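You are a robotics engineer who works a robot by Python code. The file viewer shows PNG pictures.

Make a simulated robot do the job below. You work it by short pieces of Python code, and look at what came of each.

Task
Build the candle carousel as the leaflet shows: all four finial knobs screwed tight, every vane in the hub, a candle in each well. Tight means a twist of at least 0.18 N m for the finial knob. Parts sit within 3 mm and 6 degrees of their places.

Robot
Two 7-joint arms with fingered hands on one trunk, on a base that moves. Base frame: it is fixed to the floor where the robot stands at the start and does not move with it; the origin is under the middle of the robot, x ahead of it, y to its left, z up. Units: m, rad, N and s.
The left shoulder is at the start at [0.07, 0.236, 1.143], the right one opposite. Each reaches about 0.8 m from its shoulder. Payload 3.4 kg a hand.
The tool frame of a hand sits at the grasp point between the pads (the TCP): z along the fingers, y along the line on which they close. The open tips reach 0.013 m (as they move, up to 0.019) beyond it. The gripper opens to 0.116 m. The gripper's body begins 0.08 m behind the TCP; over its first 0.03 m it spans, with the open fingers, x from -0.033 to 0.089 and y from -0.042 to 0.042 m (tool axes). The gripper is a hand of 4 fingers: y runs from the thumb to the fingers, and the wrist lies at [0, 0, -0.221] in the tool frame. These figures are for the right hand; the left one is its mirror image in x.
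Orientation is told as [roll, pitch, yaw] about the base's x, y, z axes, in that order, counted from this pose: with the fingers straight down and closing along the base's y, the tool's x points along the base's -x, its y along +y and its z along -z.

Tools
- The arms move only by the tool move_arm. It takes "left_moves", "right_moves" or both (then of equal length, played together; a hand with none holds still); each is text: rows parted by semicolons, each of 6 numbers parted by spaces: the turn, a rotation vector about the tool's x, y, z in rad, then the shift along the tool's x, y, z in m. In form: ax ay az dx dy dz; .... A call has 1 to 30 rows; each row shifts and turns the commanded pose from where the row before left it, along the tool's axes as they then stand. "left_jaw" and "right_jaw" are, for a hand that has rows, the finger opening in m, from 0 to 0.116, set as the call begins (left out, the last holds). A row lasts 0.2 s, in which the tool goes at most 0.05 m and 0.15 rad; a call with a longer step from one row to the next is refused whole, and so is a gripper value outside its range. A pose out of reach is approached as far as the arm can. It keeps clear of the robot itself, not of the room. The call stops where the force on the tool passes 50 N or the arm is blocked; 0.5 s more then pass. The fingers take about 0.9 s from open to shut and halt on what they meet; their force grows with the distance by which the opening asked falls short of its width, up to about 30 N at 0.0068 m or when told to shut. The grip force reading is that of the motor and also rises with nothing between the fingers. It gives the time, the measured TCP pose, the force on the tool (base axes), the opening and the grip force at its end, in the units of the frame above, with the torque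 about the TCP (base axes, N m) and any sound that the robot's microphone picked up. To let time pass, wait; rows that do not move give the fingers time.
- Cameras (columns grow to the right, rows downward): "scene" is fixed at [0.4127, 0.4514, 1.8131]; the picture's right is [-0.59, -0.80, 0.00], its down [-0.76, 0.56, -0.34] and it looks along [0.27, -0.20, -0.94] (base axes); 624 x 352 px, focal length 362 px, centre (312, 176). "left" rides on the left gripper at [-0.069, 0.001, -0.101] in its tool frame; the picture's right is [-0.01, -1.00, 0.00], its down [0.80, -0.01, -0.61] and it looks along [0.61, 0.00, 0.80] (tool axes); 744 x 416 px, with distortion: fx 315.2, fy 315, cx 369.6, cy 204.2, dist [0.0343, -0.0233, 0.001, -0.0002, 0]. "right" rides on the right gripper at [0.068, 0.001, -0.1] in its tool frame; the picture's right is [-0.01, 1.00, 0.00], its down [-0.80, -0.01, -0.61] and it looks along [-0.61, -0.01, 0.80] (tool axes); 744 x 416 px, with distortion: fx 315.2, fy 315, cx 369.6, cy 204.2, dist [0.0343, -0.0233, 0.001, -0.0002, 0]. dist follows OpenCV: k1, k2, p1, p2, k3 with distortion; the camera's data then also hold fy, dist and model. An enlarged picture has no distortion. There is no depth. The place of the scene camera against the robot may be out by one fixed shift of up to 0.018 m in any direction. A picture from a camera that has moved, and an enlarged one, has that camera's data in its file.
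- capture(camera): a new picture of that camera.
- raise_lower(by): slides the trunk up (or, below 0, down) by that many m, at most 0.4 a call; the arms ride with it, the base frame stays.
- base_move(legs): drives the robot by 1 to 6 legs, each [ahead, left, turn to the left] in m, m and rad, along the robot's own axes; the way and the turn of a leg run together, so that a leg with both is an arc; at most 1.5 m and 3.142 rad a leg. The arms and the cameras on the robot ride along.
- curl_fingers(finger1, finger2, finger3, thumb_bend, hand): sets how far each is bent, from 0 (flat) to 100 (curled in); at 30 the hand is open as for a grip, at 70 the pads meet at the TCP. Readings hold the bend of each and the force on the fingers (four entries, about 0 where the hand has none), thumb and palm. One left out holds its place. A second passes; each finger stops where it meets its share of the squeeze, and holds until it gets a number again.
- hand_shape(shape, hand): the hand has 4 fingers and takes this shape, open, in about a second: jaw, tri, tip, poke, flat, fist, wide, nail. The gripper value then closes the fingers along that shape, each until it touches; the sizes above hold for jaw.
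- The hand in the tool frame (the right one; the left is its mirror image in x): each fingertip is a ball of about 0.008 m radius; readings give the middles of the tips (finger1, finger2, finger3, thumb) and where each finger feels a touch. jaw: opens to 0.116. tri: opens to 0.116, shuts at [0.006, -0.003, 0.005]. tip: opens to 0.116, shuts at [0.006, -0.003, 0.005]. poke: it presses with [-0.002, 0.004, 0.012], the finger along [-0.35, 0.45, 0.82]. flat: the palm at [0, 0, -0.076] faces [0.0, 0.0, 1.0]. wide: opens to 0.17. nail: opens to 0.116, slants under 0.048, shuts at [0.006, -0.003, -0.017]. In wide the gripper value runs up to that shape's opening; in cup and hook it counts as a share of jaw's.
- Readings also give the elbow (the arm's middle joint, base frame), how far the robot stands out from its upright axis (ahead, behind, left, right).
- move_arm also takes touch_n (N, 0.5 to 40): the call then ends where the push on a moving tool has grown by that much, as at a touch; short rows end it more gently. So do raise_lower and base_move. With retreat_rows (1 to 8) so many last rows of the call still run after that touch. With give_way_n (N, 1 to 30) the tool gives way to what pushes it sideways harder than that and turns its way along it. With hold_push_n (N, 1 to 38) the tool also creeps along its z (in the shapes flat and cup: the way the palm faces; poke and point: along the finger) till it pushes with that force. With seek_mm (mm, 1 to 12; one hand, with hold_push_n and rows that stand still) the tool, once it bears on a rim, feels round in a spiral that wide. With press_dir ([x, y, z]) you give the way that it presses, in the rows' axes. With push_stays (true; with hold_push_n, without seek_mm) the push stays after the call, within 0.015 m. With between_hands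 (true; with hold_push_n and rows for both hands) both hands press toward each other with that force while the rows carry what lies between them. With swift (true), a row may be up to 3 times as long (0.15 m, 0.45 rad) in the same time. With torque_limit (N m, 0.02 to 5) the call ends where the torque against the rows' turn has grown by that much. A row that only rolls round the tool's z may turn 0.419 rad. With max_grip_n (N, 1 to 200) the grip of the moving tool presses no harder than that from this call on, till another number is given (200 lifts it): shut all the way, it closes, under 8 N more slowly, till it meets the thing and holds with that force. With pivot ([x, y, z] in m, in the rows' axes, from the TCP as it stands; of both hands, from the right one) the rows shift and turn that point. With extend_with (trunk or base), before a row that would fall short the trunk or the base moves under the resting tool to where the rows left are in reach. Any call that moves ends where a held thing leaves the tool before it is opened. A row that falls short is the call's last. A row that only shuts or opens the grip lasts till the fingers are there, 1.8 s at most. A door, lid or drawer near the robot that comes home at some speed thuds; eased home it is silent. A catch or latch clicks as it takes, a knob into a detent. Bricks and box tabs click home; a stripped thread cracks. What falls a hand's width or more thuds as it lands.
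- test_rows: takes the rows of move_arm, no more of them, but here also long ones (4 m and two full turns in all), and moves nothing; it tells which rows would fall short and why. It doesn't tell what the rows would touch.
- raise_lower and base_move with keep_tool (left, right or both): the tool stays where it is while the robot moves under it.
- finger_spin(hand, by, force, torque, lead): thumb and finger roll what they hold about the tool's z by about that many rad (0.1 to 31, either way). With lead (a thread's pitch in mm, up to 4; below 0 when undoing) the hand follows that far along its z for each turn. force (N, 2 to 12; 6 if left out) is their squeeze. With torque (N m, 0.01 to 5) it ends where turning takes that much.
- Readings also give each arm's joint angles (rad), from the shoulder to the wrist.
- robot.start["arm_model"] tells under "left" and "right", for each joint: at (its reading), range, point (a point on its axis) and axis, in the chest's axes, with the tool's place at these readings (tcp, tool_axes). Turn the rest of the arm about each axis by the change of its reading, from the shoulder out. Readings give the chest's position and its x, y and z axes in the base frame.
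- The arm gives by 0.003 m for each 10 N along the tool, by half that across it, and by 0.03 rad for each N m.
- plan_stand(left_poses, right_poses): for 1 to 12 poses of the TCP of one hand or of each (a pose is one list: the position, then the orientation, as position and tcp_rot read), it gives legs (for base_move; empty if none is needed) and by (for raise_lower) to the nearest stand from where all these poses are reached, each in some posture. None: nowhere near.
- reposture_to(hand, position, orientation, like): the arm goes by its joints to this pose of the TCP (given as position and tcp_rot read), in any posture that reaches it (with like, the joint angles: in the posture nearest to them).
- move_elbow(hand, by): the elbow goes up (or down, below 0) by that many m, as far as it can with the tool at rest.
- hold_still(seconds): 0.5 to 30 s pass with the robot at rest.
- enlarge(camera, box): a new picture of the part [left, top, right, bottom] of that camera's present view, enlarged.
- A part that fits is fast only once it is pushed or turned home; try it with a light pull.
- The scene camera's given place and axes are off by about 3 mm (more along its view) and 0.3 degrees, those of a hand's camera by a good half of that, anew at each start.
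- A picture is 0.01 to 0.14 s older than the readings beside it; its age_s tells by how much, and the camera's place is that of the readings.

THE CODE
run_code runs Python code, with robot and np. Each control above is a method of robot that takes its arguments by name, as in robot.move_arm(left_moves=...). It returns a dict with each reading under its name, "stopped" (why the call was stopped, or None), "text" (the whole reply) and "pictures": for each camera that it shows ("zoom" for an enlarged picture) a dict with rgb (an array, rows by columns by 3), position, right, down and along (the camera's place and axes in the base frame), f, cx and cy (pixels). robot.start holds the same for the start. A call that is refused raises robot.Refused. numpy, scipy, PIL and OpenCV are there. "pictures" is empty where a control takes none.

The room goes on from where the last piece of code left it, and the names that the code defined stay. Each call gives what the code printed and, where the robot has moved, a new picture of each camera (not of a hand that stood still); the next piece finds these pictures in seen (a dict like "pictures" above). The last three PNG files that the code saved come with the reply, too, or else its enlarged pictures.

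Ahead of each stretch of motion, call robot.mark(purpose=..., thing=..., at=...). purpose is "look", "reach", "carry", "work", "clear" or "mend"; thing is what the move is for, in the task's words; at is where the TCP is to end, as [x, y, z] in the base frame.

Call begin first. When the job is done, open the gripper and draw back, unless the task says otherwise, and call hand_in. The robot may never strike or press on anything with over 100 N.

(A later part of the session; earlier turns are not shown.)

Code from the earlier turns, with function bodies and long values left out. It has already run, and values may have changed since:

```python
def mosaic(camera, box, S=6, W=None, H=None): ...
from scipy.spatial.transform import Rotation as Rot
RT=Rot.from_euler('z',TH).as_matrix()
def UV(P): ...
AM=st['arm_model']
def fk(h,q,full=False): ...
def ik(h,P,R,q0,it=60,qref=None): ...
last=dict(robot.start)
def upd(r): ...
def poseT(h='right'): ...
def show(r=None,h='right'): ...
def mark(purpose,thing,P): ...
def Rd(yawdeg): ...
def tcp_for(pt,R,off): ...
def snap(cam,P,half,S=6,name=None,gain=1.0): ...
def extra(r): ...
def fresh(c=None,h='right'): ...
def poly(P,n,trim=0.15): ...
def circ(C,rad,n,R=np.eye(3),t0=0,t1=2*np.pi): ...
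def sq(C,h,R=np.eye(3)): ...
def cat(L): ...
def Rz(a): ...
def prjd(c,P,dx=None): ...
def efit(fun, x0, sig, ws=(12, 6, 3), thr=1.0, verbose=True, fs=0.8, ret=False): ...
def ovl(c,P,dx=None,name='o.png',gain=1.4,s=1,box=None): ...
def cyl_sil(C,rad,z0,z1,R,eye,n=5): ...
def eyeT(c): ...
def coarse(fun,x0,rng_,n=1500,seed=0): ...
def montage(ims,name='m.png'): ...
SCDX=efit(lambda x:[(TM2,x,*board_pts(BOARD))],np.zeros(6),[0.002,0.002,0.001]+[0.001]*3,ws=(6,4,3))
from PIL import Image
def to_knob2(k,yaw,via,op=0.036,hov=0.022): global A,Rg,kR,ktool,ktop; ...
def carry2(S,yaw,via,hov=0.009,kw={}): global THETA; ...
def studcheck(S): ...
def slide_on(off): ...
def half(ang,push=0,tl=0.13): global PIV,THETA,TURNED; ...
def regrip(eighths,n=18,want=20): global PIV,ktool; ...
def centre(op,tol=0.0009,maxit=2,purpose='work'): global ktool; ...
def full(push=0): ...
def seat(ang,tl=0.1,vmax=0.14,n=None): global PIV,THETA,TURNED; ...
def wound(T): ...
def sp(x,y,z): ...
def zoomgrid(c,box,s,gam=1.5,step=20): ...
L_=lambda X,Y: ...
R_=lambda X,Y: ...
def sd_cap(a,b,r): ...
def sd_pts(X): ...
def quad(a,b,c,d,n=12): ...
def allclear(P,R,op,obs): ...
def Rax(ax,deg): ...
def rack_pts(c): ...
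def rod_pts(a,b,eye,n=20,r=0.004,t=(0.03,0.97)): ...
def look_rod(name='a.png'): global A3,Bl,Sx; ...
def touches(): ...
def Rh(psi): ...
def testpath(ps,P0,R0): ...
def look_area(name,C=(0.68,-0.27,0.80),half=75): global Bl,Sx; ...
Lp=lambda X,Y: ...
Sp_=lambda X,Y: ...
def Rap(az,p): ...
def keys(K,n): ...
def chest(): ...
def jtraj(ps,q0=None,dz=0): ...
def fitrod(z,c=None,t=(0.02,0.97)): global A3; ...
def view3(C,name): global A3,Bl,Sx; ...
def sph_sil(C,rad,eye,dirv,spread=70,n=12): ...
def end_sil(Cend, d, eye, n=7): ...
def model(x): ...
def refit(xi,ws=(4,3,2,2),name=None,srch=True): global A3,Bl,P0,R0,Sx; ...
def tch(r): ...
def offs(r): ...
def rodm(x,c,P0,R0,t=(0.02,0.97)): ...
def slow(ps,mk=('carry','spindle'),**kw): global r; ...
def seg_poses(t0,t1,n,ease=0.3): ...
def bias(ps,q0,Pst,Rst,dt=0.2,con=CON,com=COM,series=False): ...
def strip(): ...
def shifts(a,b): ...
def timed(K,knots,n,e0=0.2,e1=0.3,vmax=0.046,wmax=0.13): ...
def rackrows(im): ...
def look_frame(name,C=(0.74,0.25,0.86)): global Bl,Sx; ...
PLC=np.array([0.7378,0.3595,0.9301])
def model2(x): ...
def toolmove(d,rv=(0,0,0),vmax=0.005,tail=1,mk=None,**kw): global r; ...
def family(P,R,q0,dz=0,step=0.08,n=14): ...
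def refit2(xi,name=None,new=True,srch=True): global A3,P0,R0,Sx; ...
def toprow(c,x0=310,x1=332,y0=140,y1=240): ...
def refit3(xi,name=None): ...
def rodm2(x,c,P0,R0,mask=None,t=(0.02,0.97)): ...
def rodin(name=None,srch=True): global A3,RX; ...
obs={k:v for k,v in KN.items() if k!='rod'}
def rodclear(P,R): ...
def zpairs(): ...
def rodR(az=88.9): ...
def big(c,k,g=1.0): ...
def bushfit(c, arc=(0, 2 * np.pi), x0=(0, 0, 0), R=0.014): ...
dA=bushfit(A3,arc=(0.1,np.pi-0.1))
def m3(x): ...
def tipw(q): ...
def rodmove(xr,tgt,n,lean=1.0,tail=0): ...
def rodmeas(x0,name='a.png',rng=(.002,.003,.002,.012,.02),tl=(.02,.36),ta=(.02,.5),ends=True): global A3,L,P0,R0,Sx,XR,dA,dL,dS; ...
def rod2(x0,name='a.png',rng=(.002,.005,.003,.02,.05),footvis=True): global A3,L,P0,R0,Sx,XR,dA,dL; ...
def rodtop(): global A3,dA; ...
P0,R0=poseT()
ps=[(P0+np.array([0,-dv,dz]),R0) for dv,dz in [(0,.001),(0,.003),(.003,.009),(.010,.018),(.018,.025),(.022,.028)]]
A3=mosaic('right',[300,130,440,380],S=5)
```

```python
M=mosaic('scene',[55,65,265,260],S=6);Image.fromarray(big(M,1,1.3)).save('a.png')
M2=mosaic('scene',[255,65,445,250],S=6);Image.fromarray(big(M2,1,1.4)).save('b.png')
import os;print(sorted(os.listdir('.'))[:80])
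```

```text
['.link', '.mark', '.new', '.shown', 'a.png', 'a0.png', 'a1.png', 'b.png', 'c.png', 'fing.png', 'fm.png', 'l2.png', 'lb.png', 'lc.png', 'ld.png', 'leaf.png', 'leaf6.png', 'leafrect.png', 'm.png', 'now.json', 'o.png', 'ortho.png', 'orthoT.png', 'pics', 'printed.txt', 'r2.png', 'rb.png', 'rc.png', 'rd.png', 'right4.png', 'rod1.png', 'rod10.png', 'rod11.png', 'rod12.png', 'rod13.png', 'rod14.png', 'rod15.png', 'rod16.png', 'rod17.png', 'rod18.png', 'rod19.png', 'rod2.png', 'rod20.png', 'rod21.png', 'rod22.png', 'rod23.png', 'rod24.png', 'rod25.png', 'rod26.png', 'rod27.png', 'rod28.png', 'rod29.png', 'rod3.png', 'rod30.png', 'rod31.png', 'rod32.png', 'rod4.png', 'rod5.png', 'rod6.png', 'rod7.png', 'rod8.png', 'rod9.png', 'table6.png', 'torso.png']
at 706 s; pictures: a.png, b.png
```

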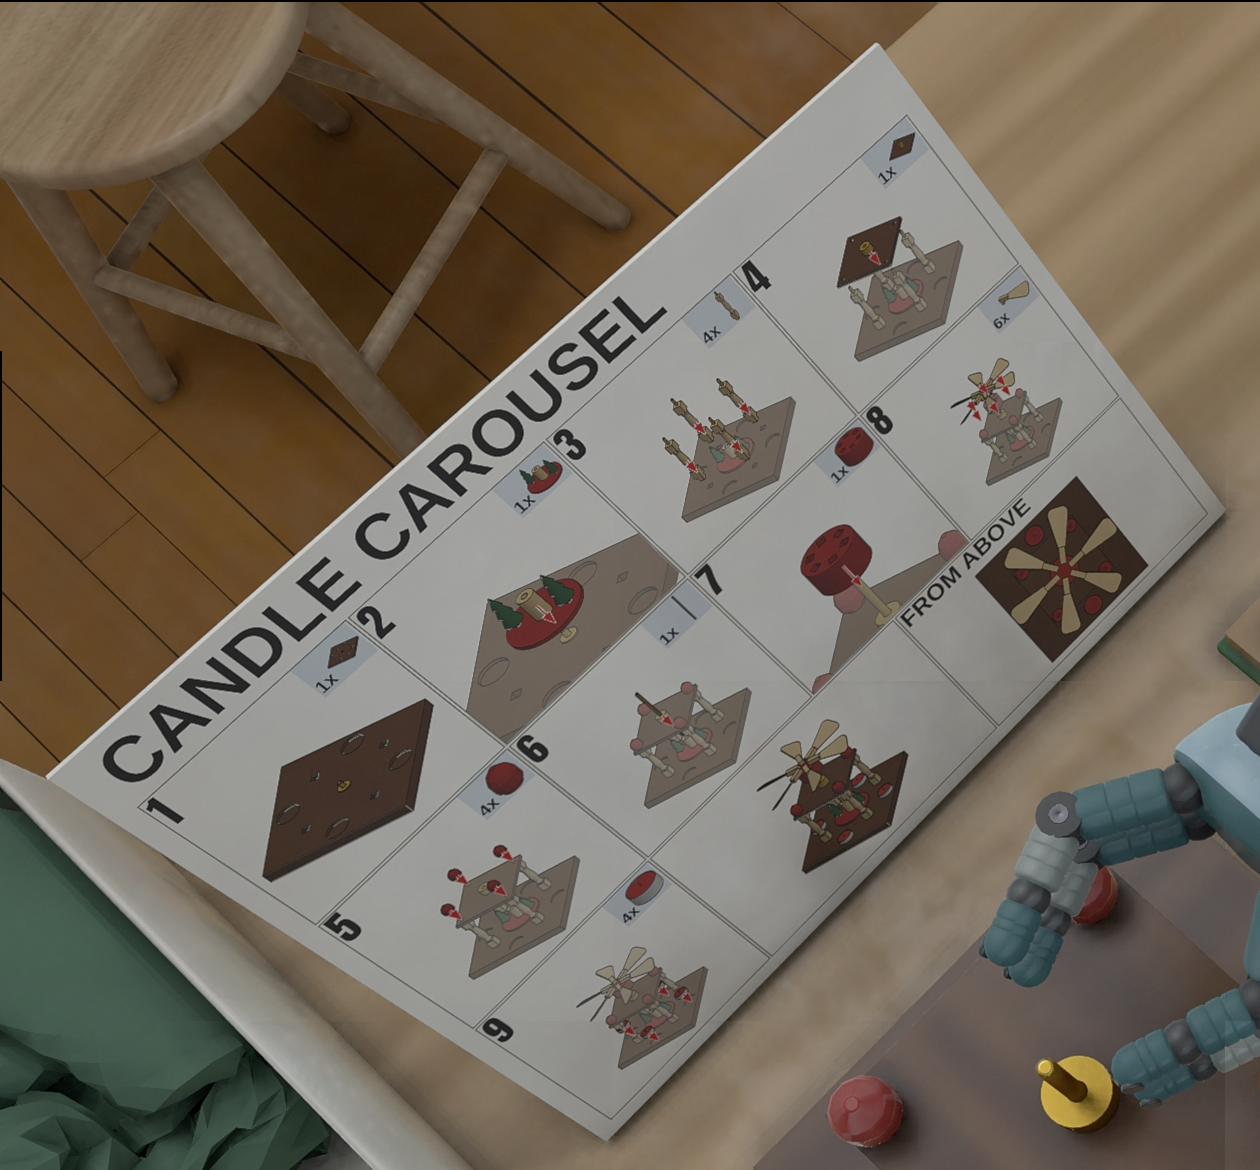

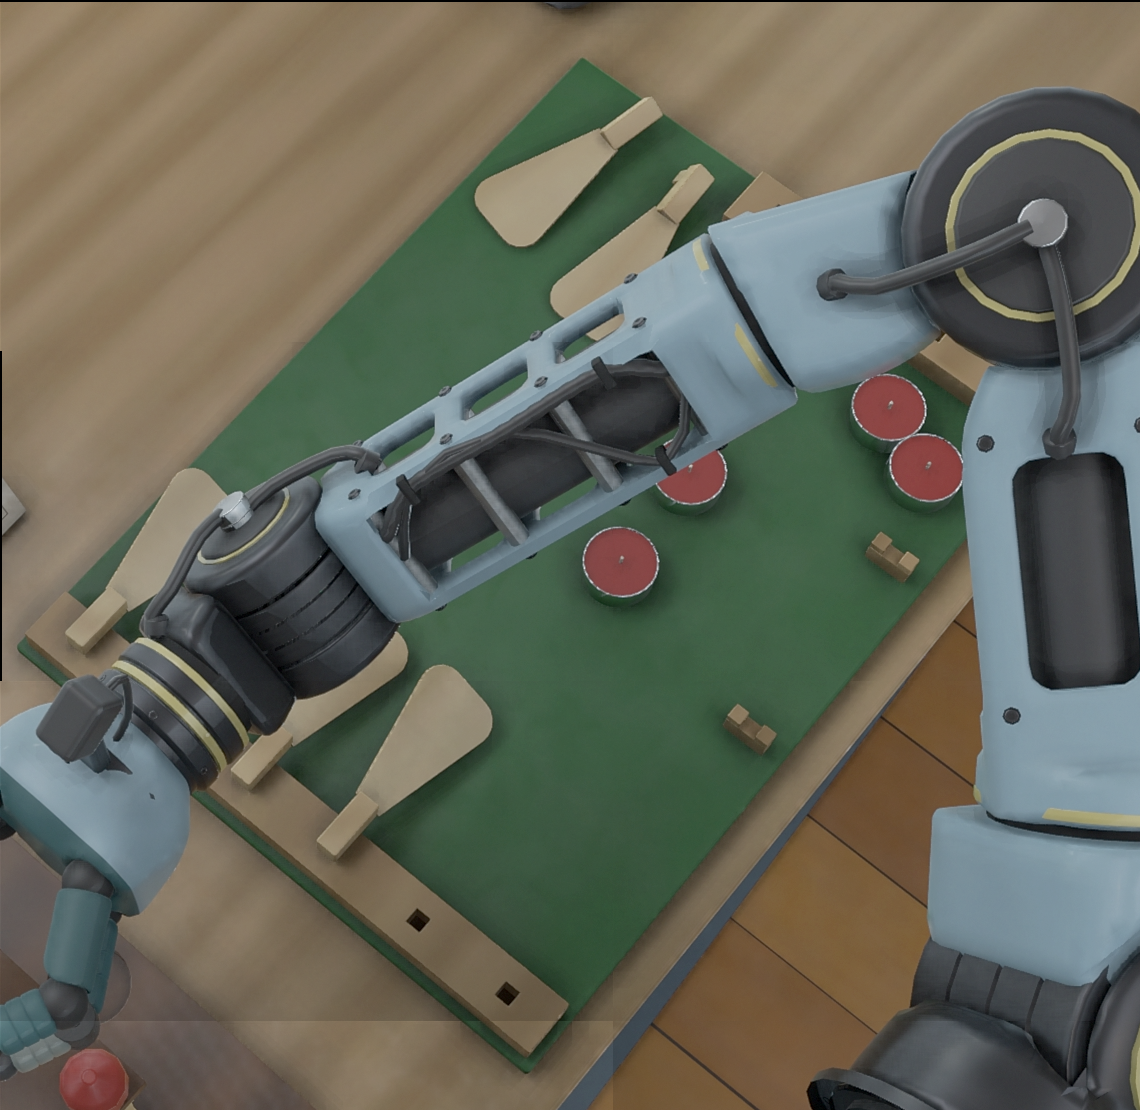

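View /workdir/runs/start0/leafrect.png

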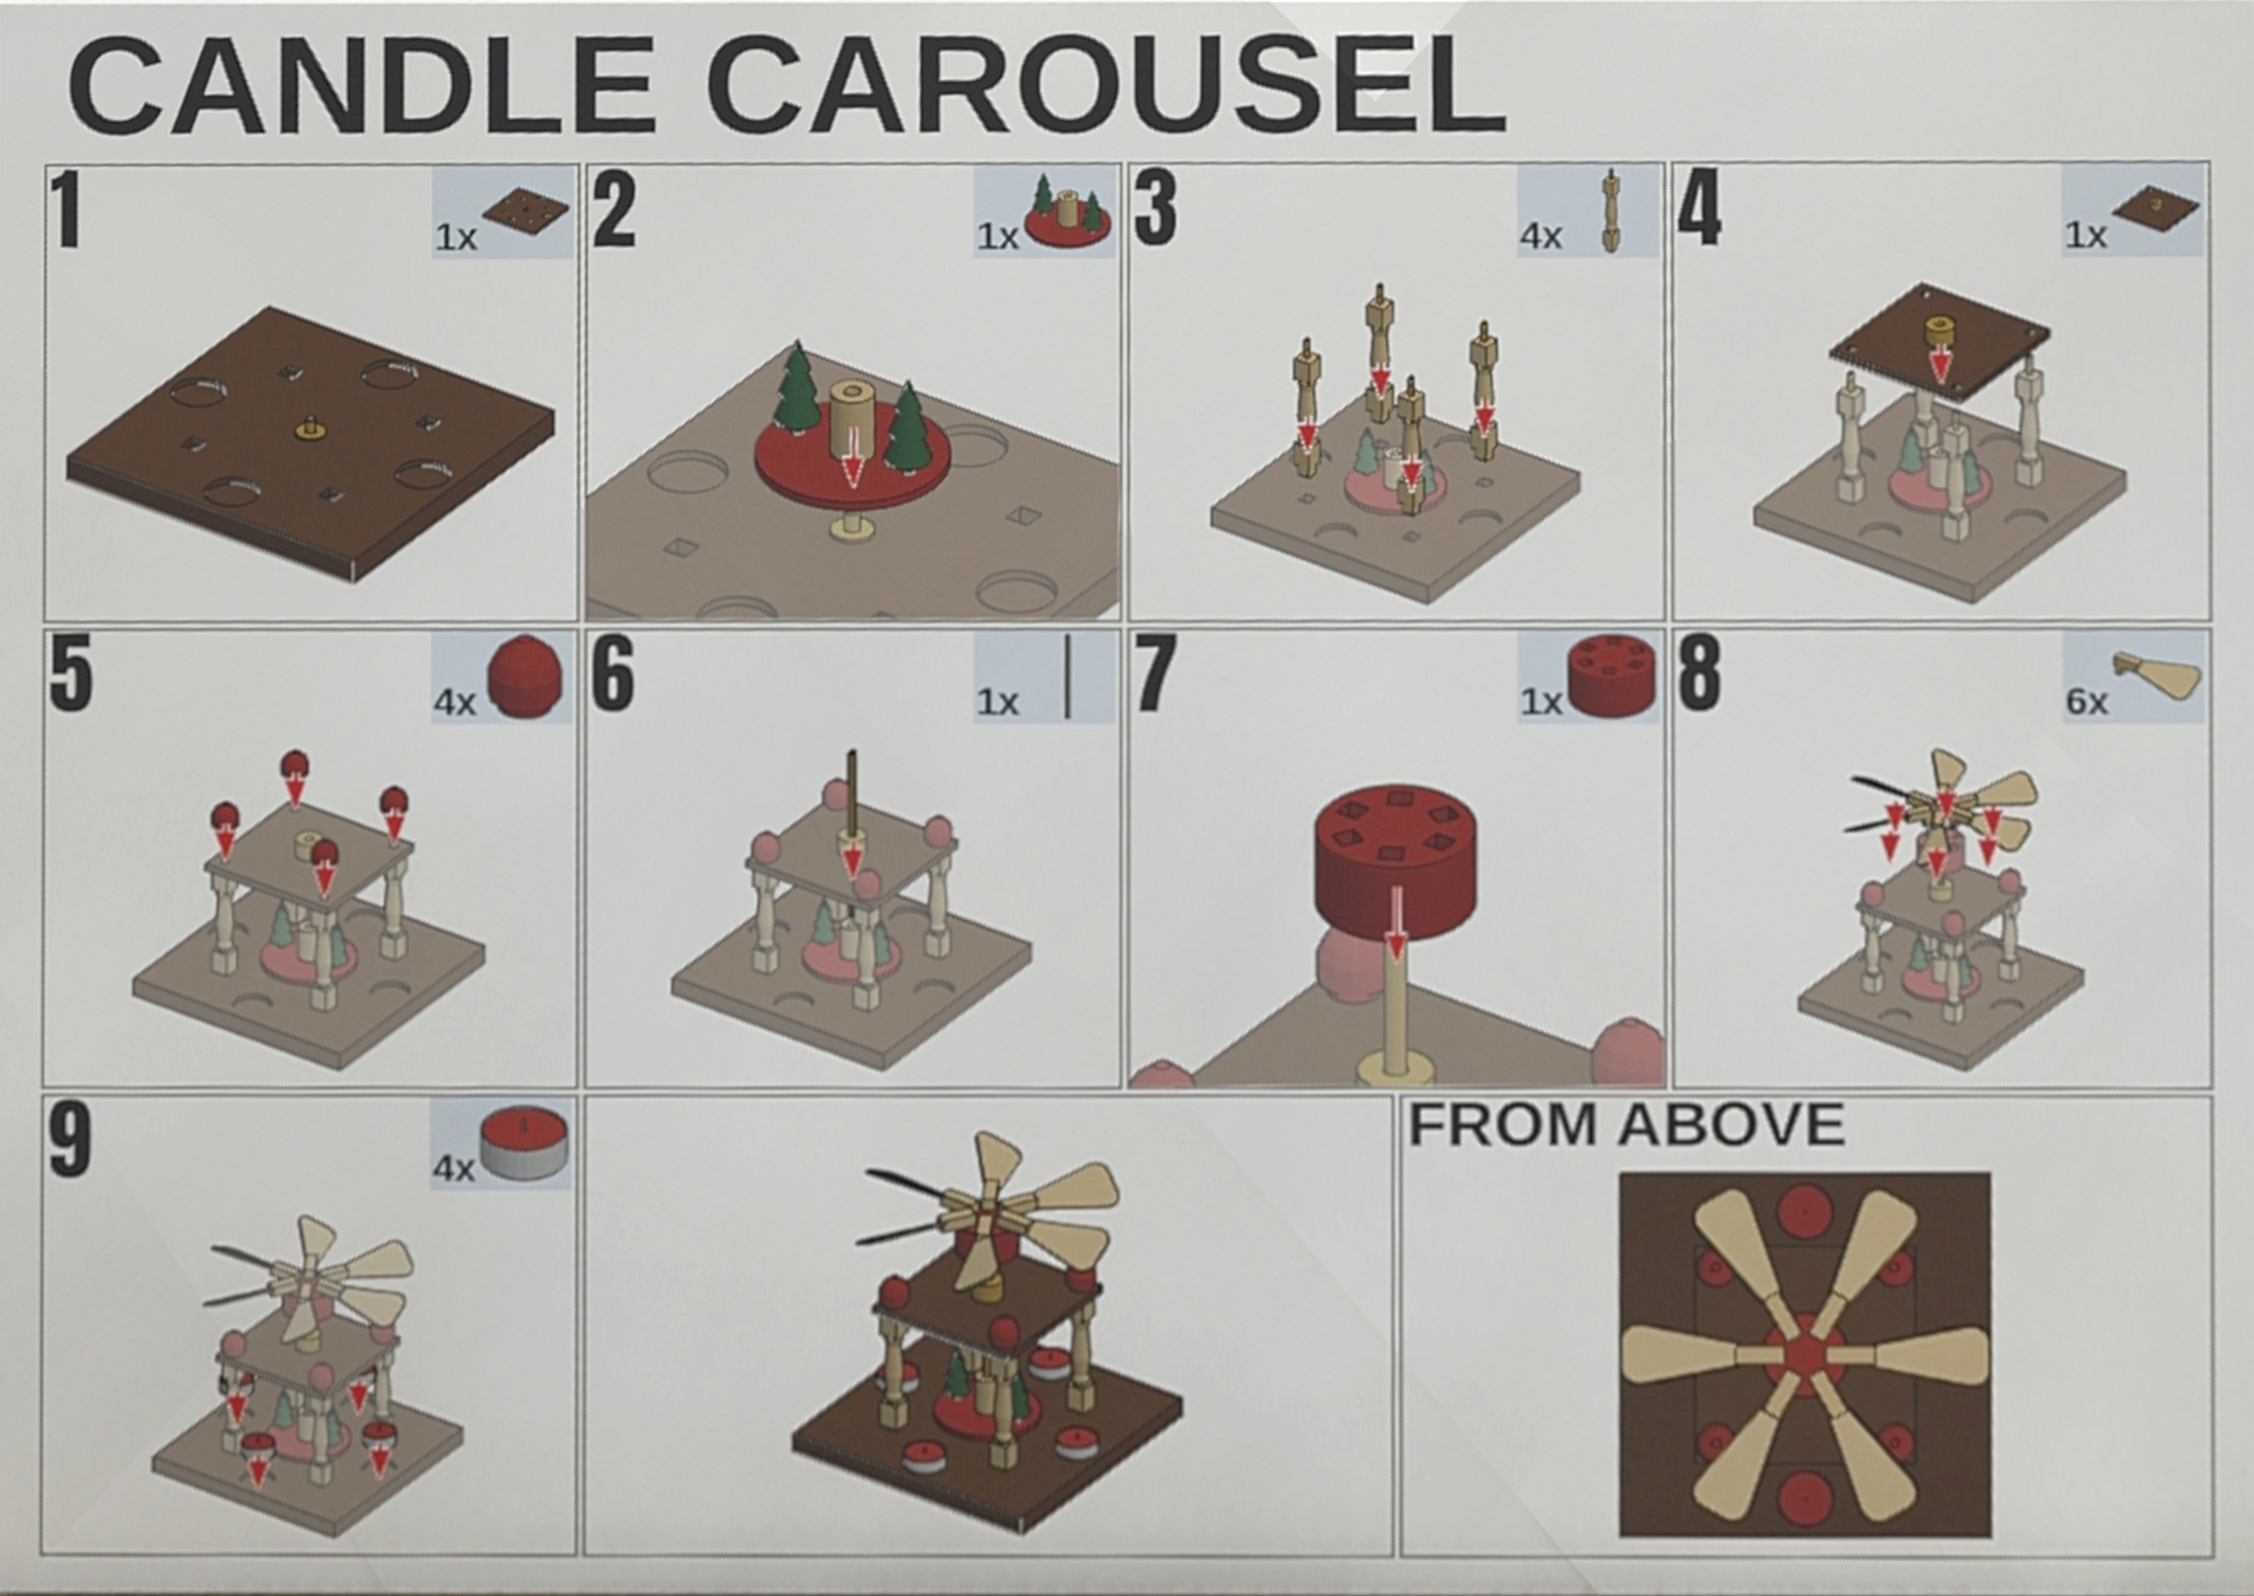

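```python
C,Ax=chest();print(UV(C),RT.T@Ax)
print(np.array(AM['right']['point']).round(3),np.array(AM['right']['axis']).round(2),AM['right']['at'])
print(poseT('left'),last['left_joint angles'])
```

```text
[0.3365 0.2997 1.0437] [[ 1.      0.0037  0.0016]
 [-0.0037  1.      0.0007]
 [-0.0016 -0.0007  1.    ]]
[[ 0.067 -0.17   0.   ]
 [ 0.067 -0.237  0.   ]
 [ 0.142 -0.269 -0.001]
 [ 0.329 -0.32   0.009]
 [ 0.386 -0.248  0.05 ]
 [ 0.451 -0.073  0.138]
 [ 0.452 -0.073  0.084]] [[ 0.   -1.   -0.  ]
 [-0.01  0.   -1.  ]
 [ 0.92 -0.39 -0.01]
 [-0.16 -0.4   0.9 ]
 [ 0.31  0.85  0.43]
 [-0.94  0.35 -0.  ]
 [ 0.    0.   -1.  ]] [1.55422, 0.40003, -1.12539, 1.6167, -1.56818, 2.00922, 2.78432]
(array([0.6183, 0.6215, 0.9934]), array([[ 0.4274, -0.8954,  0.1249],
       [-0.857 , -0.4452, -0.2594],
       [ 0.2879,  0.0038, -0.9577]])) [1.456, 1.88, -0.824, 2.321, -0.927, 1.742, 1.073]
at 706 s; pictures: none, as the robot has not moved
```

```python
lo,hi=np.array(AM['right']['range']).T
def Rv(beta,cam,lean,tilt=25,roll=0):
    # hand for a vane of azimuth beta; cam 'in'/'out' = camera side; lean 'in'/'out'; returns R and the pinching pair's x
    R=Rd(beta if cam=='in' else beta+180);b=np.radians(beta);rad=np.array([np.cos(b),np.sin(b),0]);tg=np.cross([0,0,1],rad)
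    R=Rax(tg,tilt if lean=='out' else -tilt)@R
    return R,(0.019 if cam==lean else -0.019)
def bestq(P,R,zc,seeds,C=None):
    C0,Ax=chest();C0=C0+[0,0,zc-C0[2]];Pc,Rc=Ax.T@(RT@P-C0),Ax.T@RT@R;best=None
    for s in seeds:
        q,e=ik('right',Pc,Rc,s,it=80)
        if e>1e-3: continue
        for it in range(25):
            p,Rt,pts,ax=fk('right',q,1);J=np.r_[np.cross(ax,p-pts).T,ax.T];nv=np.linalg.svd(J)[2][-1]
            cost=lambda q:(1/(np.clip(q-lo,1e-3,None))+1/np.clip(hi-q,1e-3,None)).sum()
            c=[cost(q+nv*k) for k in(-.06,0,.06)];k=(-.06,0,.06)[int(np.argmin(c))]
            if k==0:break
            q2,e2=ik('right',Pc,Rc,np.clip(q+nv*k,lo,hi))
            if e2>1e-3:break
            q=q2
        m=min((q-lo).min(),(hi-q).min())
        if q[5]>0 and q[0]>0 and (best is None or m>best[0]): best=(m,q)
    return best
SEEDS=[np.array([1.2,a,-1.4,1.2,-1.6,1.4,b]) for a in(0.1,1.0) for b in(-2,0,2)]
def rep(nm,P,R):
    o=[]
    for zc in(1.19,1.24,1.29):
        b=bestq(P,R,zc,SEEDS);o.append('%5.2f'%b[0] if b else '  -  ')
        if zc==1.24:qq=b[1].round(2) if b else None
    print(nm.ljust(22),*o,qq)
rep('hub pick',np.array([.722,-.197,.8165]),Rd(0));rep('hub hover',np.array([*PLC[:2],1.06]),Rd(30));rep('hub place',np.array([*PLC[:2],1.01]),Rd(30))
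def vp(peg,beta,cam,lean,z):
    R,px=Rv(beta,cam,lean);b=np.radians(beta);G=np.r_[np.array(peg)+0.012*np.array([np.cos(b),np.sin(b)]),z];return tcp_for(G,R,[px,0,.0045]),R
for cam in('in','out'):
    for lean in('in','out'):
        print('== cam',cam,'lean',lean)
        for nm,peg,beta,z in(('r1',(.692,.14),-90,.81),('r3',(.857,.14),-90,.81),('l4',(.80,.015),90,.806),('l5',(.777,-.266),87,.806),('l6',(.823,-.28),75,.806)): rep(nm,*vp(peg,beta,cam,lean,z))
        for beta in(0,60,120,180,240,300):
            b=np.radians(beta);rep('place %d'%beta,*vp(PLC[:2]+.0195*np.array([np.cos(b),np.sin(b)]),beta,cam,lean,1.035))
```

```text
hub pick                0.83  0.93  1.02 [ 0.59  1.38 -1.09  1.52 -1.72  1.08  1.7 ]
hub hover               0.48  0.48  0.48 [ 1.92  0.08 -1.8   1.56 -1.22  1.39  2.46]
hub place               0.48  0.48  0.49 [ 1.78  0.08 -1.81  1.57 -1.36  1.36  2.49]
== cam in lean in
r1                      0.46  0.49  0.52 [ 1.35  0.53 -2.05  1.87 -2.    1.52 -1.65]
r3                      0.51  0.55  0.58 [ 1.31  0.26 -1.9   1.08 -1.9   1.45 -2.19]
l4                      0.89  0.97  1.04 [ 0.89  1.   -1.33  1.46 -1.44  1.04  0.27]
l5                      0.57   -     -   None
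l6                       -     -     -   None
place 0                 0.03  0.07  0.12 [ 1.13  0.03 -1.17  1.75 -2.44  1.94  2.93]
place 60                0.66  0.67  0.67 [ 1.62  0.27 -1.59  1.8  -1.74  1.17  2.1 ]
place 120               0.63  0.63  0.63 [ 1.62  0.23 -1.6   1.61 -1.22  1.23  0.8 ]
place 180               0.42  0.44  0.44 [ 1.75  0.04 -1.77  1.36 -0.93  1.56 -0.32]
place 240               0.26  0.27  0.28 [ 1.93 -0.13 -1.96  1.31 -0.99  1.7  -1.33]
place 300               0.32  0.32  0.31 [ 1.93 -0.08 -1.89  1.51 -1.42  1.63 -2.16]
== cam in lean out
r1                      0.40  0.52  0.62 [ 0.81  1.09 -1.44  1.99 -1.81  0.89 -2.33]
r3                      0.36  0.27  0.16 [ 0.99  0.66 -1.35  1.23 -1.54  1.08 -2.73]
l4                      0.50  0.57  0.65 [ 1.29  0.68 -1.89  1.53 -2.05  1.44  1.01]
l5                      0.71  0.75  0.76 [ 1.01  1.16 -1.52  1.27 -2.12  1.18  0.38]
l6                      0.70  0.72  0.25 [ 1.13  0.87 -1.63  0.75 -1.94  1.2   0.32]
place 0                 0.28  0.30  0.30 [ 1.78 -0.1  -1.89  0.99 -0.83  1.64  2.58]
place 60                0.01  0.03  0.03 [ 1.67 -0.37 -1.72  0.8  -1.32  1.94  1.69]
place 120               0.15  0.15  0.15 [ 1.85 -0.25 -1.79  1.38 -1.47  1.73  1.04]
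place 180               0.50  0.48  0.47 [ 1.91  0.08 -1.78  1.94 -1.74  1.4   0.31]
place 240               0.47  0.45  0.46 [ 1.66  0.48 -1.63  2.07 -1.74  1.15 -0.98]
place 300               0.56  0.55  0.52 [ 1.51  0.38 -1.48  1.62 -1.29  1.36 -2.45]
== cam out lean in
r1                      0.46  0.47  0.51 [ 1.33  0.53 -2.03  1.87 -2.01  1.54  1.49]
r3                      0.50  0.55  0.58 [ 1.3   0.26 -1.89  1.08 -1.91  1.46  0.95]
l4                      0.21  0.14  0.05 [ 0.71  0.96 -1.08  1.46 -1.57  1.13 -2.87]
l5                      0.44   -     -   None
l6                       -     -     -   None
place 0                 0.51  0.50  0.50 [ 1.83  0.1  -1.77  1.75 -1.78  1.39  0.11]
place 60                0.66  0.67  0.66 [ 1.64  0.27 -1.61  1.8  -1.73  1.15 -1.04]
place 120               0.63  0.63  0.63 [ 1.58  0.23 -1.56  1.61 -1.27  1.26 -2.33]
place 180               0.36  0.34  0.33 [ 1.99 -0.04 -2.06  1.37 -0.61  1.4   2.66]
place 240               0.26  0.27  0.28 [ 1.93 -0.13 -1.96  1.31 -0.99  1.7   1.81]
place 300               0.32  0.32  0.31 [ 1.94 -0.09 -1.89  1.51 -1.41  1.62  0.98]
== cam out lean out
r1                      0.40  0.52  0.67 [ 0.69  1.08 -1.3   1.99 -1.84  0.93  0.8 ]
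r3                      0.91  0.97  0.98 [ 1.05  0.67 -1.45  1.23 -1.47  1.04  0.41]
l4                      0.52  0.58  0.66 [ 1.31  0.68 -1.91  1.53 -2.03  1.43 -2.12]
l5                      0.26  0.29  0.29 [ 1.27  1.15 -1.89  1.27 -2.    1.09 -2.72]
l6                      0.24  0.20  0.01 [ 1.25  0.85 -1.89  0.75 -1.77  1.13 -2.8 ]
place 0                 0.29  0.31  0.31 [ 1.74 -0.09 -1.82  0.99 -0.91  1.67 -0.54]
place 60                0.01  0.03  0.02 [ 1.67 -0.37 -1.72  0.8  -1.32  1.94 -1.45]
place 120               0.15  0.15  0.15 [ 1.84 -0.25 -1.78  1.38 -1.47  1.74 -2.1 ]
place 180               0.11  0.19  0.27 [ 2.04  0.05 -1.87  1.94 -1.65  1.28 -2.81]
place 240               0.47  0.45  0.46 [ 1.59  0.48 -1.56  2.07 -1.78  1.21  2.15]
place 300               0.70  0.75  0.78 [ 1.63  0.38 -1.62  1.62 -1.17  1.26  0.65]
at 706 s; pictures: none, as the robot has not moved
```

```python
def jpath(q0,q1,zc,n=15):
    C0,Ax=chest();C0=C0+[0,0,zc-C0[2]]
    for t in np.linspace(0,1,n):
        q=q0+(q1-q0)*t;p,Rt,pts,ax=fk('right',q,1);P=UV(C0+Ax@p);R=RT.T@Ax@Rt
        print('%.2f'%t,'tcp',P.round(3),'z',R[:,2].round(2),'wrist',UV(C0+Ax@pts[5]).round(2),'elbow',UV(C0+Ax@pts[3]).round(2))
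q0=np.array(last['right_joint angles'])
for z in(0.93,):
    b=bestq(np.array([.722,-.197,z]),Rd(0),1.20,SEEDS);print(b);jpath(q0,b[1],1.20)
```

```text
(np.float64(0.6502357867462629), array([ 0.2447,  1.6488, -0.4506,  1.7505, -1.532 ,  1.3569,  1.716 ]))
0.00 tcp [0.735 0.332 1.177] z [0.02 1.   0.01] wrist [0.73 0.11 1.18] elbow [ 0.58 -0.12  1.31]
0.07 tcp [0.742 0.302 1.173] z [ 0.    1.   -0.05] wrist [0.74 0.08 1.18] elbow [ 0.56 -0.13  1.32]
0.14 tcp [0.746 0.27  1.165] z [-0.01  0.99 -0.13] wrist [0.75 0.05 1.19] elbow [ 0.55 -0.14  1.32]
0.21 tcp [0.749 0.236 1.154] z [-0.01  0.98 -0.21] wrist [0.75 0.02 1.2 ] elbow [ 0.53 -0.15  1.32]
0.29 tcp [0.751 0.2   1.139] z [-0.01  0.95 -0.31] wrist [ 0.75 -0.01  1.21] elbow [ 0.51 -0.16  1.32]
0.36 tcp [0.752 0.162 1.121] z [ 0.01  0.91 -0.41] wrist [ 0.75 -0.04  1.21] elbow [ 0.5  -0.17  1.32]
0.43 tcp [0.753 0.123 1.101] z [ 0.02  0.86 -0.51] wrist [ 0.75 -0.07  1.21] elbow [ 0.48 -0.18  1.31]
0.50 tcp [0.752 0.082 1.079] z [ 0.04  0.79 -0.61] wrist [ 0.74 -0.09  1.21] elbow [ 0.47 -0.18  1.3 ]
0.57 tcp [0.75  0.04  1.056] z [ 0.05  0.71 -0.71] wrist [ 0.74 -0.12  1.21] elbow [ 0.45 -0.19  1.29]
0.64 tcp [ 0.747 -0.002  1.032] z [ 0.06  0.61 -0.79] wrist [ 0.73 -0.14  1.21] elbow [ 0.44 -0.2   1.28]
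0.71 tcp [ 0.742 -0.044  1.008] z [ 0.06  0.51 -0.86] wrist [ 0.73 -0.16  1.2 ] elbow [ 0.44 -0.2   1.27]
0.79 tcp [ 0.737 -0.085  0.986] z [ 0.06  0.39 -0.92] wrist [ 0.72 -0.17  1.19] elbow [ 0.43 -0.21  1.26]
0.86 tcp [ 0.731 -0.124  0.965] z [ 0.04  0.27 -0.96] wrist [ 0.72 -0.18  1.18] elbow [ 0.43 -0.21  1.24]
0.93 tcp [ 0.726 -0.162  0.946] z [ 0.02  0.14 -0.99] wrist [ 0.72 -0.19  1.17] elbow [ 0.42 -0.21  1.23]
1.00 tcp [ 0.722 -0.197  0.93 ] z [-0. -0. -1.] wrist [ 0.72 -0.2   1.15] elbow [ 0.42 -0.21  1.21]
at 706 s; pictures: none, as the robot has not moved
```

```python
P0,R0=poseT();mark('clear','spindle',P0+[0,0,.157])
r=upd(robot.raise_lower(by=0.157));show();extra(r)
Pt=np.array([.722,-.197,.915]);Rt=Rd(0);b=bestq(Pt,Rt,1.20,SEEDS);print(b)
mark('reach','hub',Pt)
eul=Rot.from_matrix(RT@Rt@np.diag([-1,1,-1.])).as_euler('xyz')
r=upd(robot.reposture_to(hand='right',position=[float(x) for x in RT@Pt],orientation=[float(x) for x in eul],like=[float(x) for x in b[1]]));show();extra(r)
```

```text
right uvz [0.7397 0.3331 1.1755] rpy [169.9  89.7  78.5] w 0.0494 gf 0.0 F [0.  0.1 0.1] M [0.01, 0.01, -0.03] ff [0.0, 0.1, 0.1, 0.0, 0.0, 0.0] q [-0.91  2.37  0.75  2.12  1.02  0.67  2.26] zc 1.1991 t 709.1 stop None
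(np.float64(0.65975932181017), array([ 0.3711,  1.6101, -0.5927,  1.7383, -1.5714,  1.3474,  1.7159]))
right uvz [ 0.7219 -0.1969  0.9152] rpy [ 0.1  0.1 -0.3] w 0.0498 gf 0.0 F [-0.1 -0.6  0.1] M [0.0, -0.02, -0.01] ff [0.0, 0.0, 0.0, 0.0, 0.0, 0.0] q [ 0.34  1.63 -0.57  1.75 -1.55  1.33  1.72] zc 1.1999 t 712.0 stop None
at 712 s; pictures: scene, right, left
```

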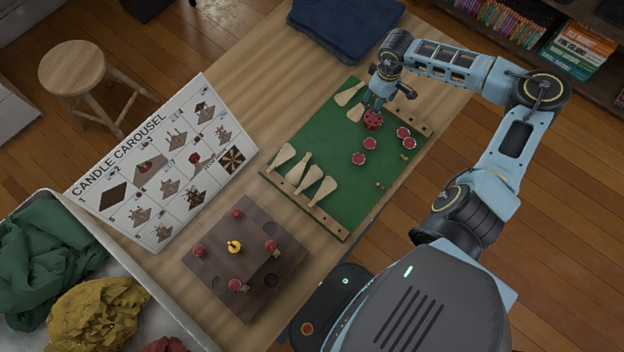

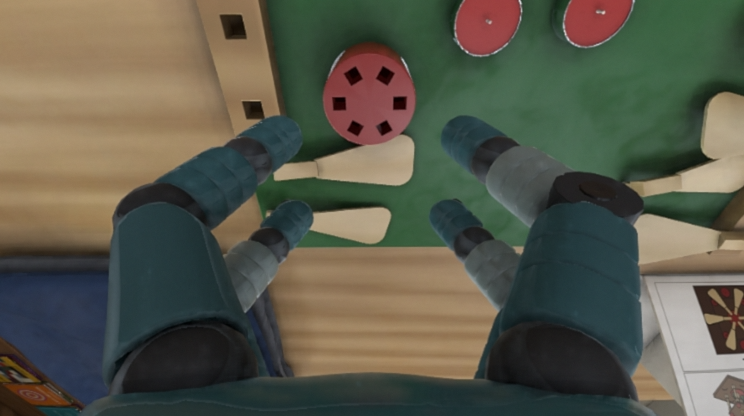

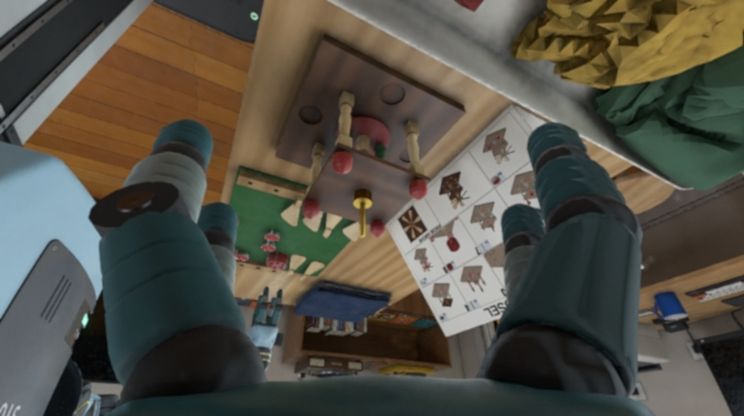

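```python
A=mosaic('right',[255,30,445,260],S=6);A['kind']='right';A['dx']=None;fresh(A);HA=A
Image.fromarray(big(A,1,1.2)).save('a.png')
SV=mosaic('scene',[255,65,445,250],S=6);SV['kind']='scene';SV['dx']=SCDX.copy();Image.fromarray(big(SV,1.3,1.4)).save('b.png')
LV=mosaic('left',[225,160,375,290],S=6);LV['kind']='left';Image.fromarray(big(LV,1.5,1.7)[::-1,::-1]).save('c.png')
HB=mosaic('right',[620,70,744,280],S=5);HB['kind']='right';HB['dx']=None
```

```text
at 712 s; pictures: a.png, b.png, c.png
```

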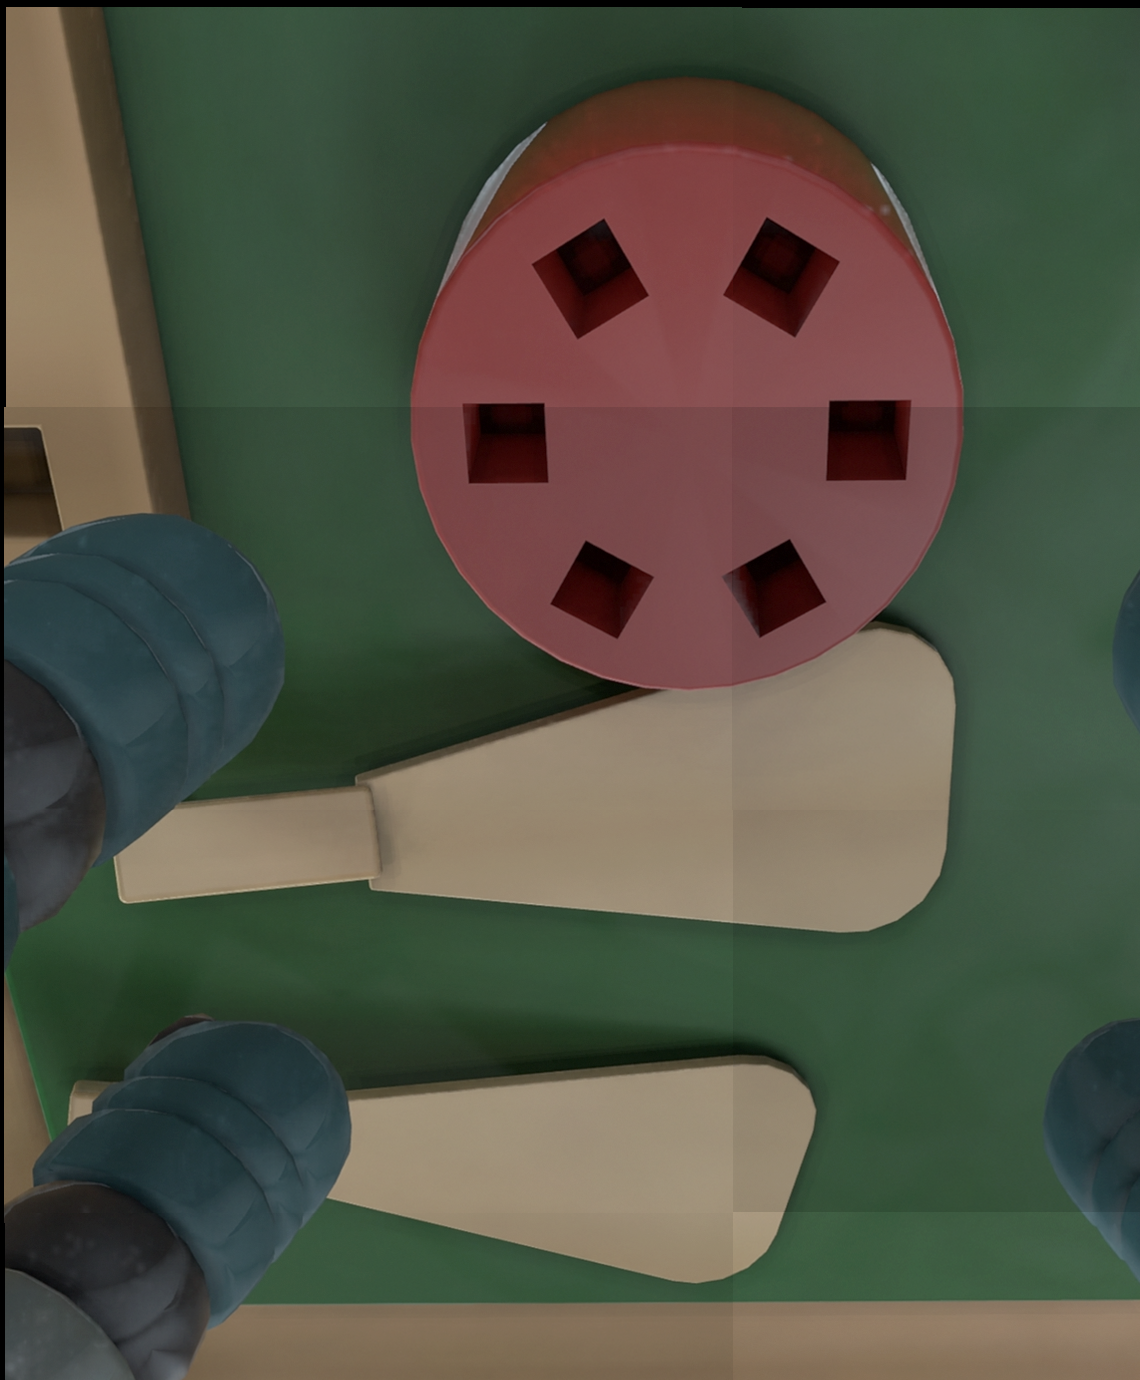

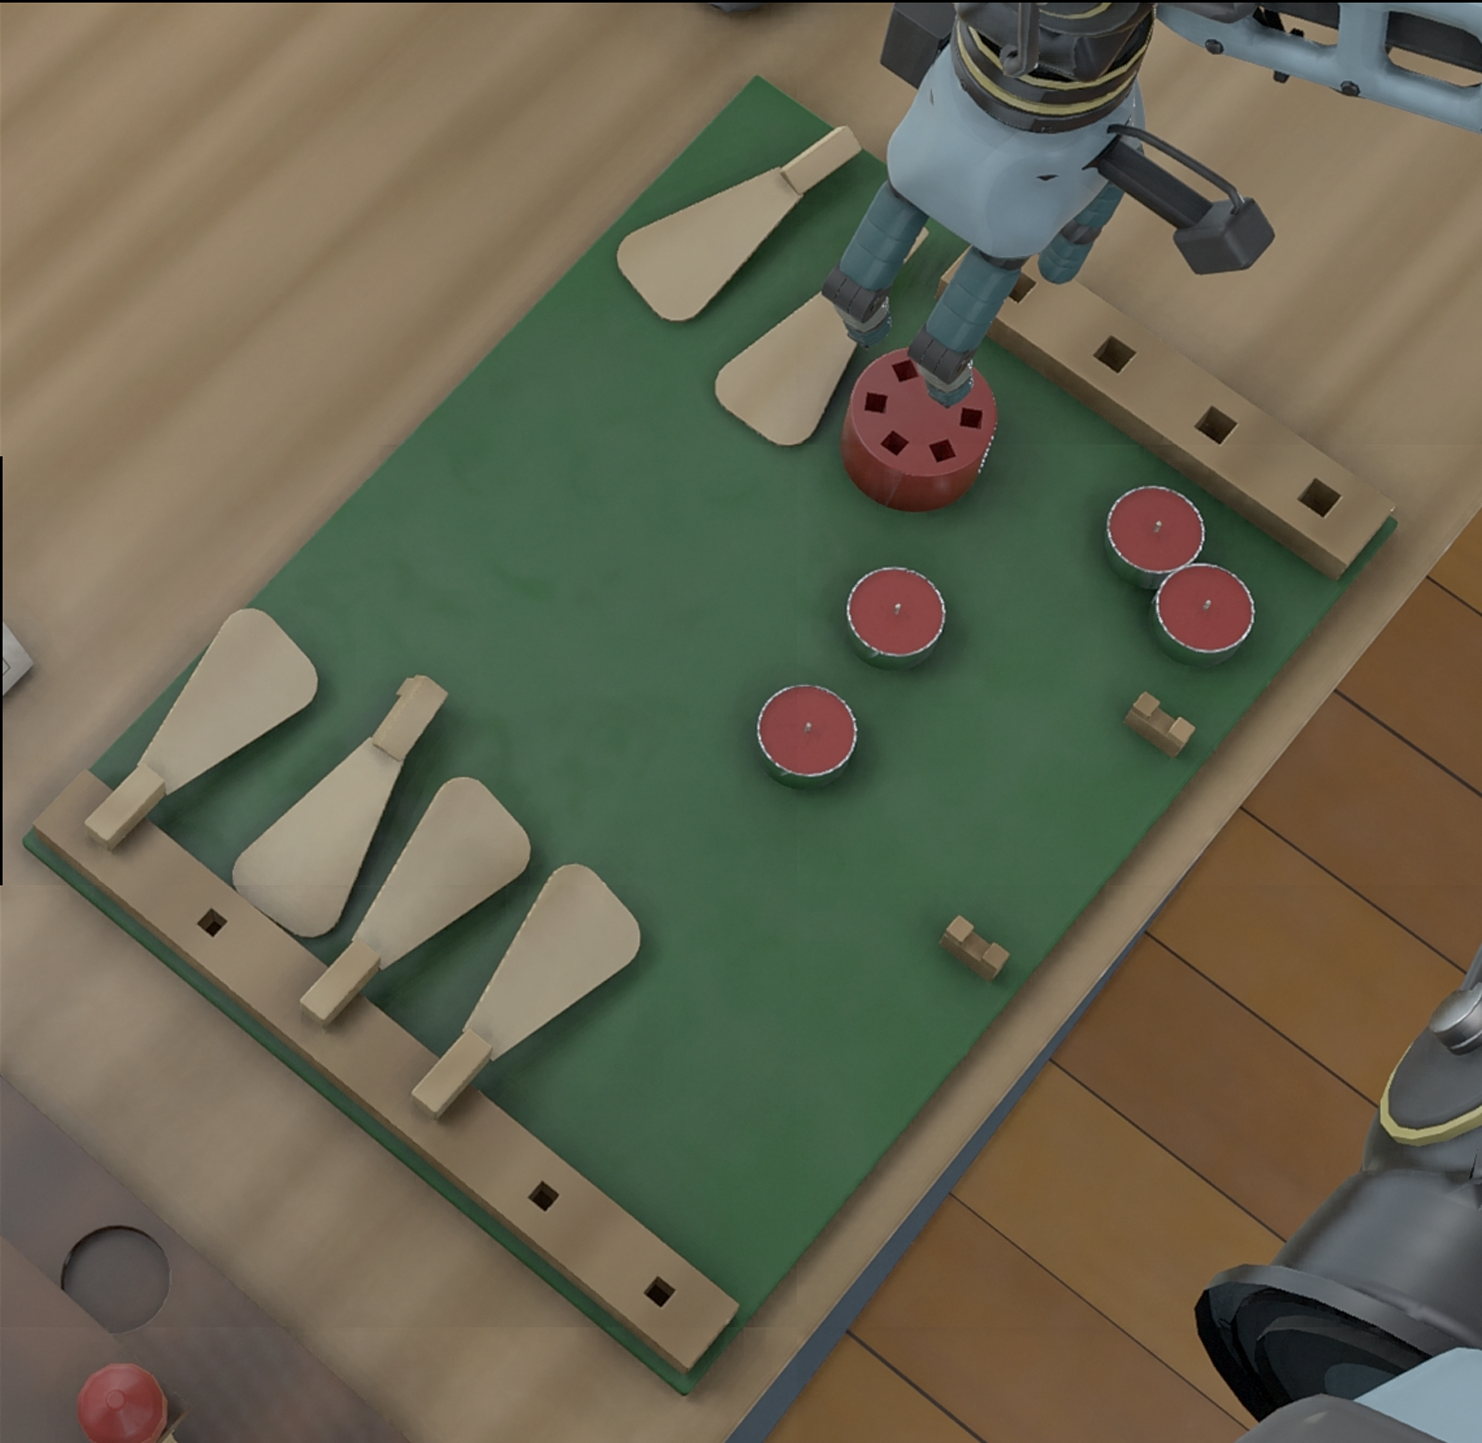

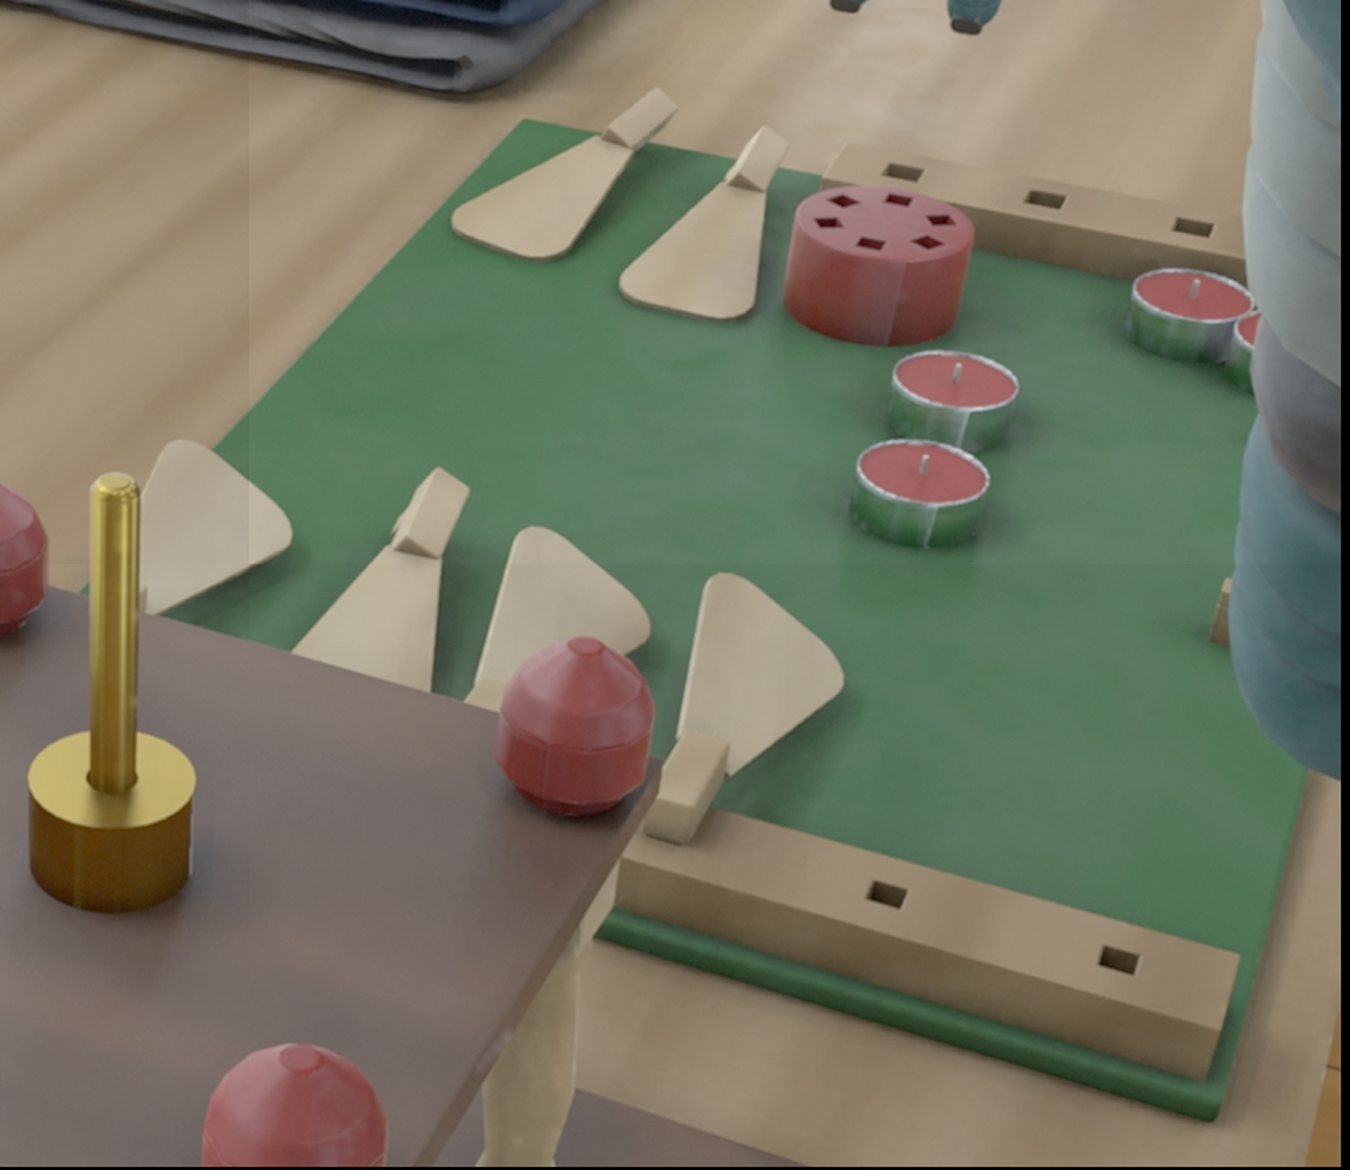

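```python
HUBD=dict(R=.029,H=.032,rh=.019,hs=.0042)
def hub_pts(C,R,eye,D=None,holes=range(6),rim=True,bottom=True,sides=True,n=48):
    D=D or HUBD;L=[]
    if rim: L.append(circ(C,D['R'],n,R))
    for k in holes:
        Rk=R@Rz(k*np.pi/3);L.append(poly(sq(C+Rk@[D['rh'],0,0],D['hs'],Rk),3,0.22))
    e=R.T@(eye-C);a=np.arctan2(e[1],e[0]);b=np.arccos(min(1,D['R']/np.linalg.norm(e[:2])))
    if bottom: L.append(circ(C-R[:,2]*D['H'],D['R'],14,R,a-b*.9,a+b*.9))
    if sides: L.append(cyl_sil(C,D['R'],-D['H'],0,R,eye,4))
    return cat(L)
def f(x):
    D=dict(R=x[4],H=x[5],rh=x[6],hs=x[7]);C=x[:3];R=Rz(x[3])
    return [(HA,np.r_[x[8:11],0,0,0],*hub_pts(C,R,eyeT(HA),D)),(SV,SCDX,*hub_pts(C,R,eyeT(SV),D,holes=(0,1,2,5),rim=True)),(LV,np.r_[x[11:14],0,0,0],*hub_pts(C,R,eyeT(LV),D))]
x=np.array([.722,-.197,.8215,np.pi/2,.029,.032,.019,.0042,0,0,0,-.004,.003,.001])
x=coarse(lambda x:f(x)[1:2],x,[.005,.005,0,.05,.001]+[0]*9,n=1500)
x=coarse(lambda x:f(x)[0:1],x,[0,0,0,.03,0,0,.001,0,.004,.004,.004,0,0,0],n=3000)
x=coarse(lambda x:f(x)[2:],x,[0]*11+[.01,0,.01],n=1000)
x,sd=efit(f,x,[.003,.003,.002,.03,.002,.003,.002,.001,.0015,.0015,.0015,.005,.005,.005],ws=(8,5,3,2),ret=True);print(x.round(4),sd.round(4),np.degrees(x[3]))
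o=f(x);uv=prjd(SV,x[:3],SCDX)[0].astype(int);ul=prjd(LV,x[:3],o[2][1])[0].astype(int)
montage([ovl(HA,o[0][2],o[0][1],None,box=[380,50,1000,720]),ovl(SV,o[1][2],SCDX,None,s=3,box=[uv[0]-90,uv[1]-90,uv[0]+90,uv[1]+110]),ovl(LV,o[2][2],o[2][1],None,s=3,box=[ul[0]-90,ul[1]-110,ul[0]+90,ul[1]+70])],'a.png');XH=x
```

```text
efit n 395 inl 351 med 0.38
[ 0.7217 -0.1971  0.8224  1.5687  0.029   0.0314  0.019   0.0042 -0.0022  0.0003  0.0029 -0.0006  0.0034  0.0022] [0.0003 0.0007 0.0012 0.0014 0.0001 0.0003 0.0001 0.     0.0003 0.0007 0.001  0.0006 0.0035 0.0016] 89.8774718584882
at 712 s; pictures: a.png
```

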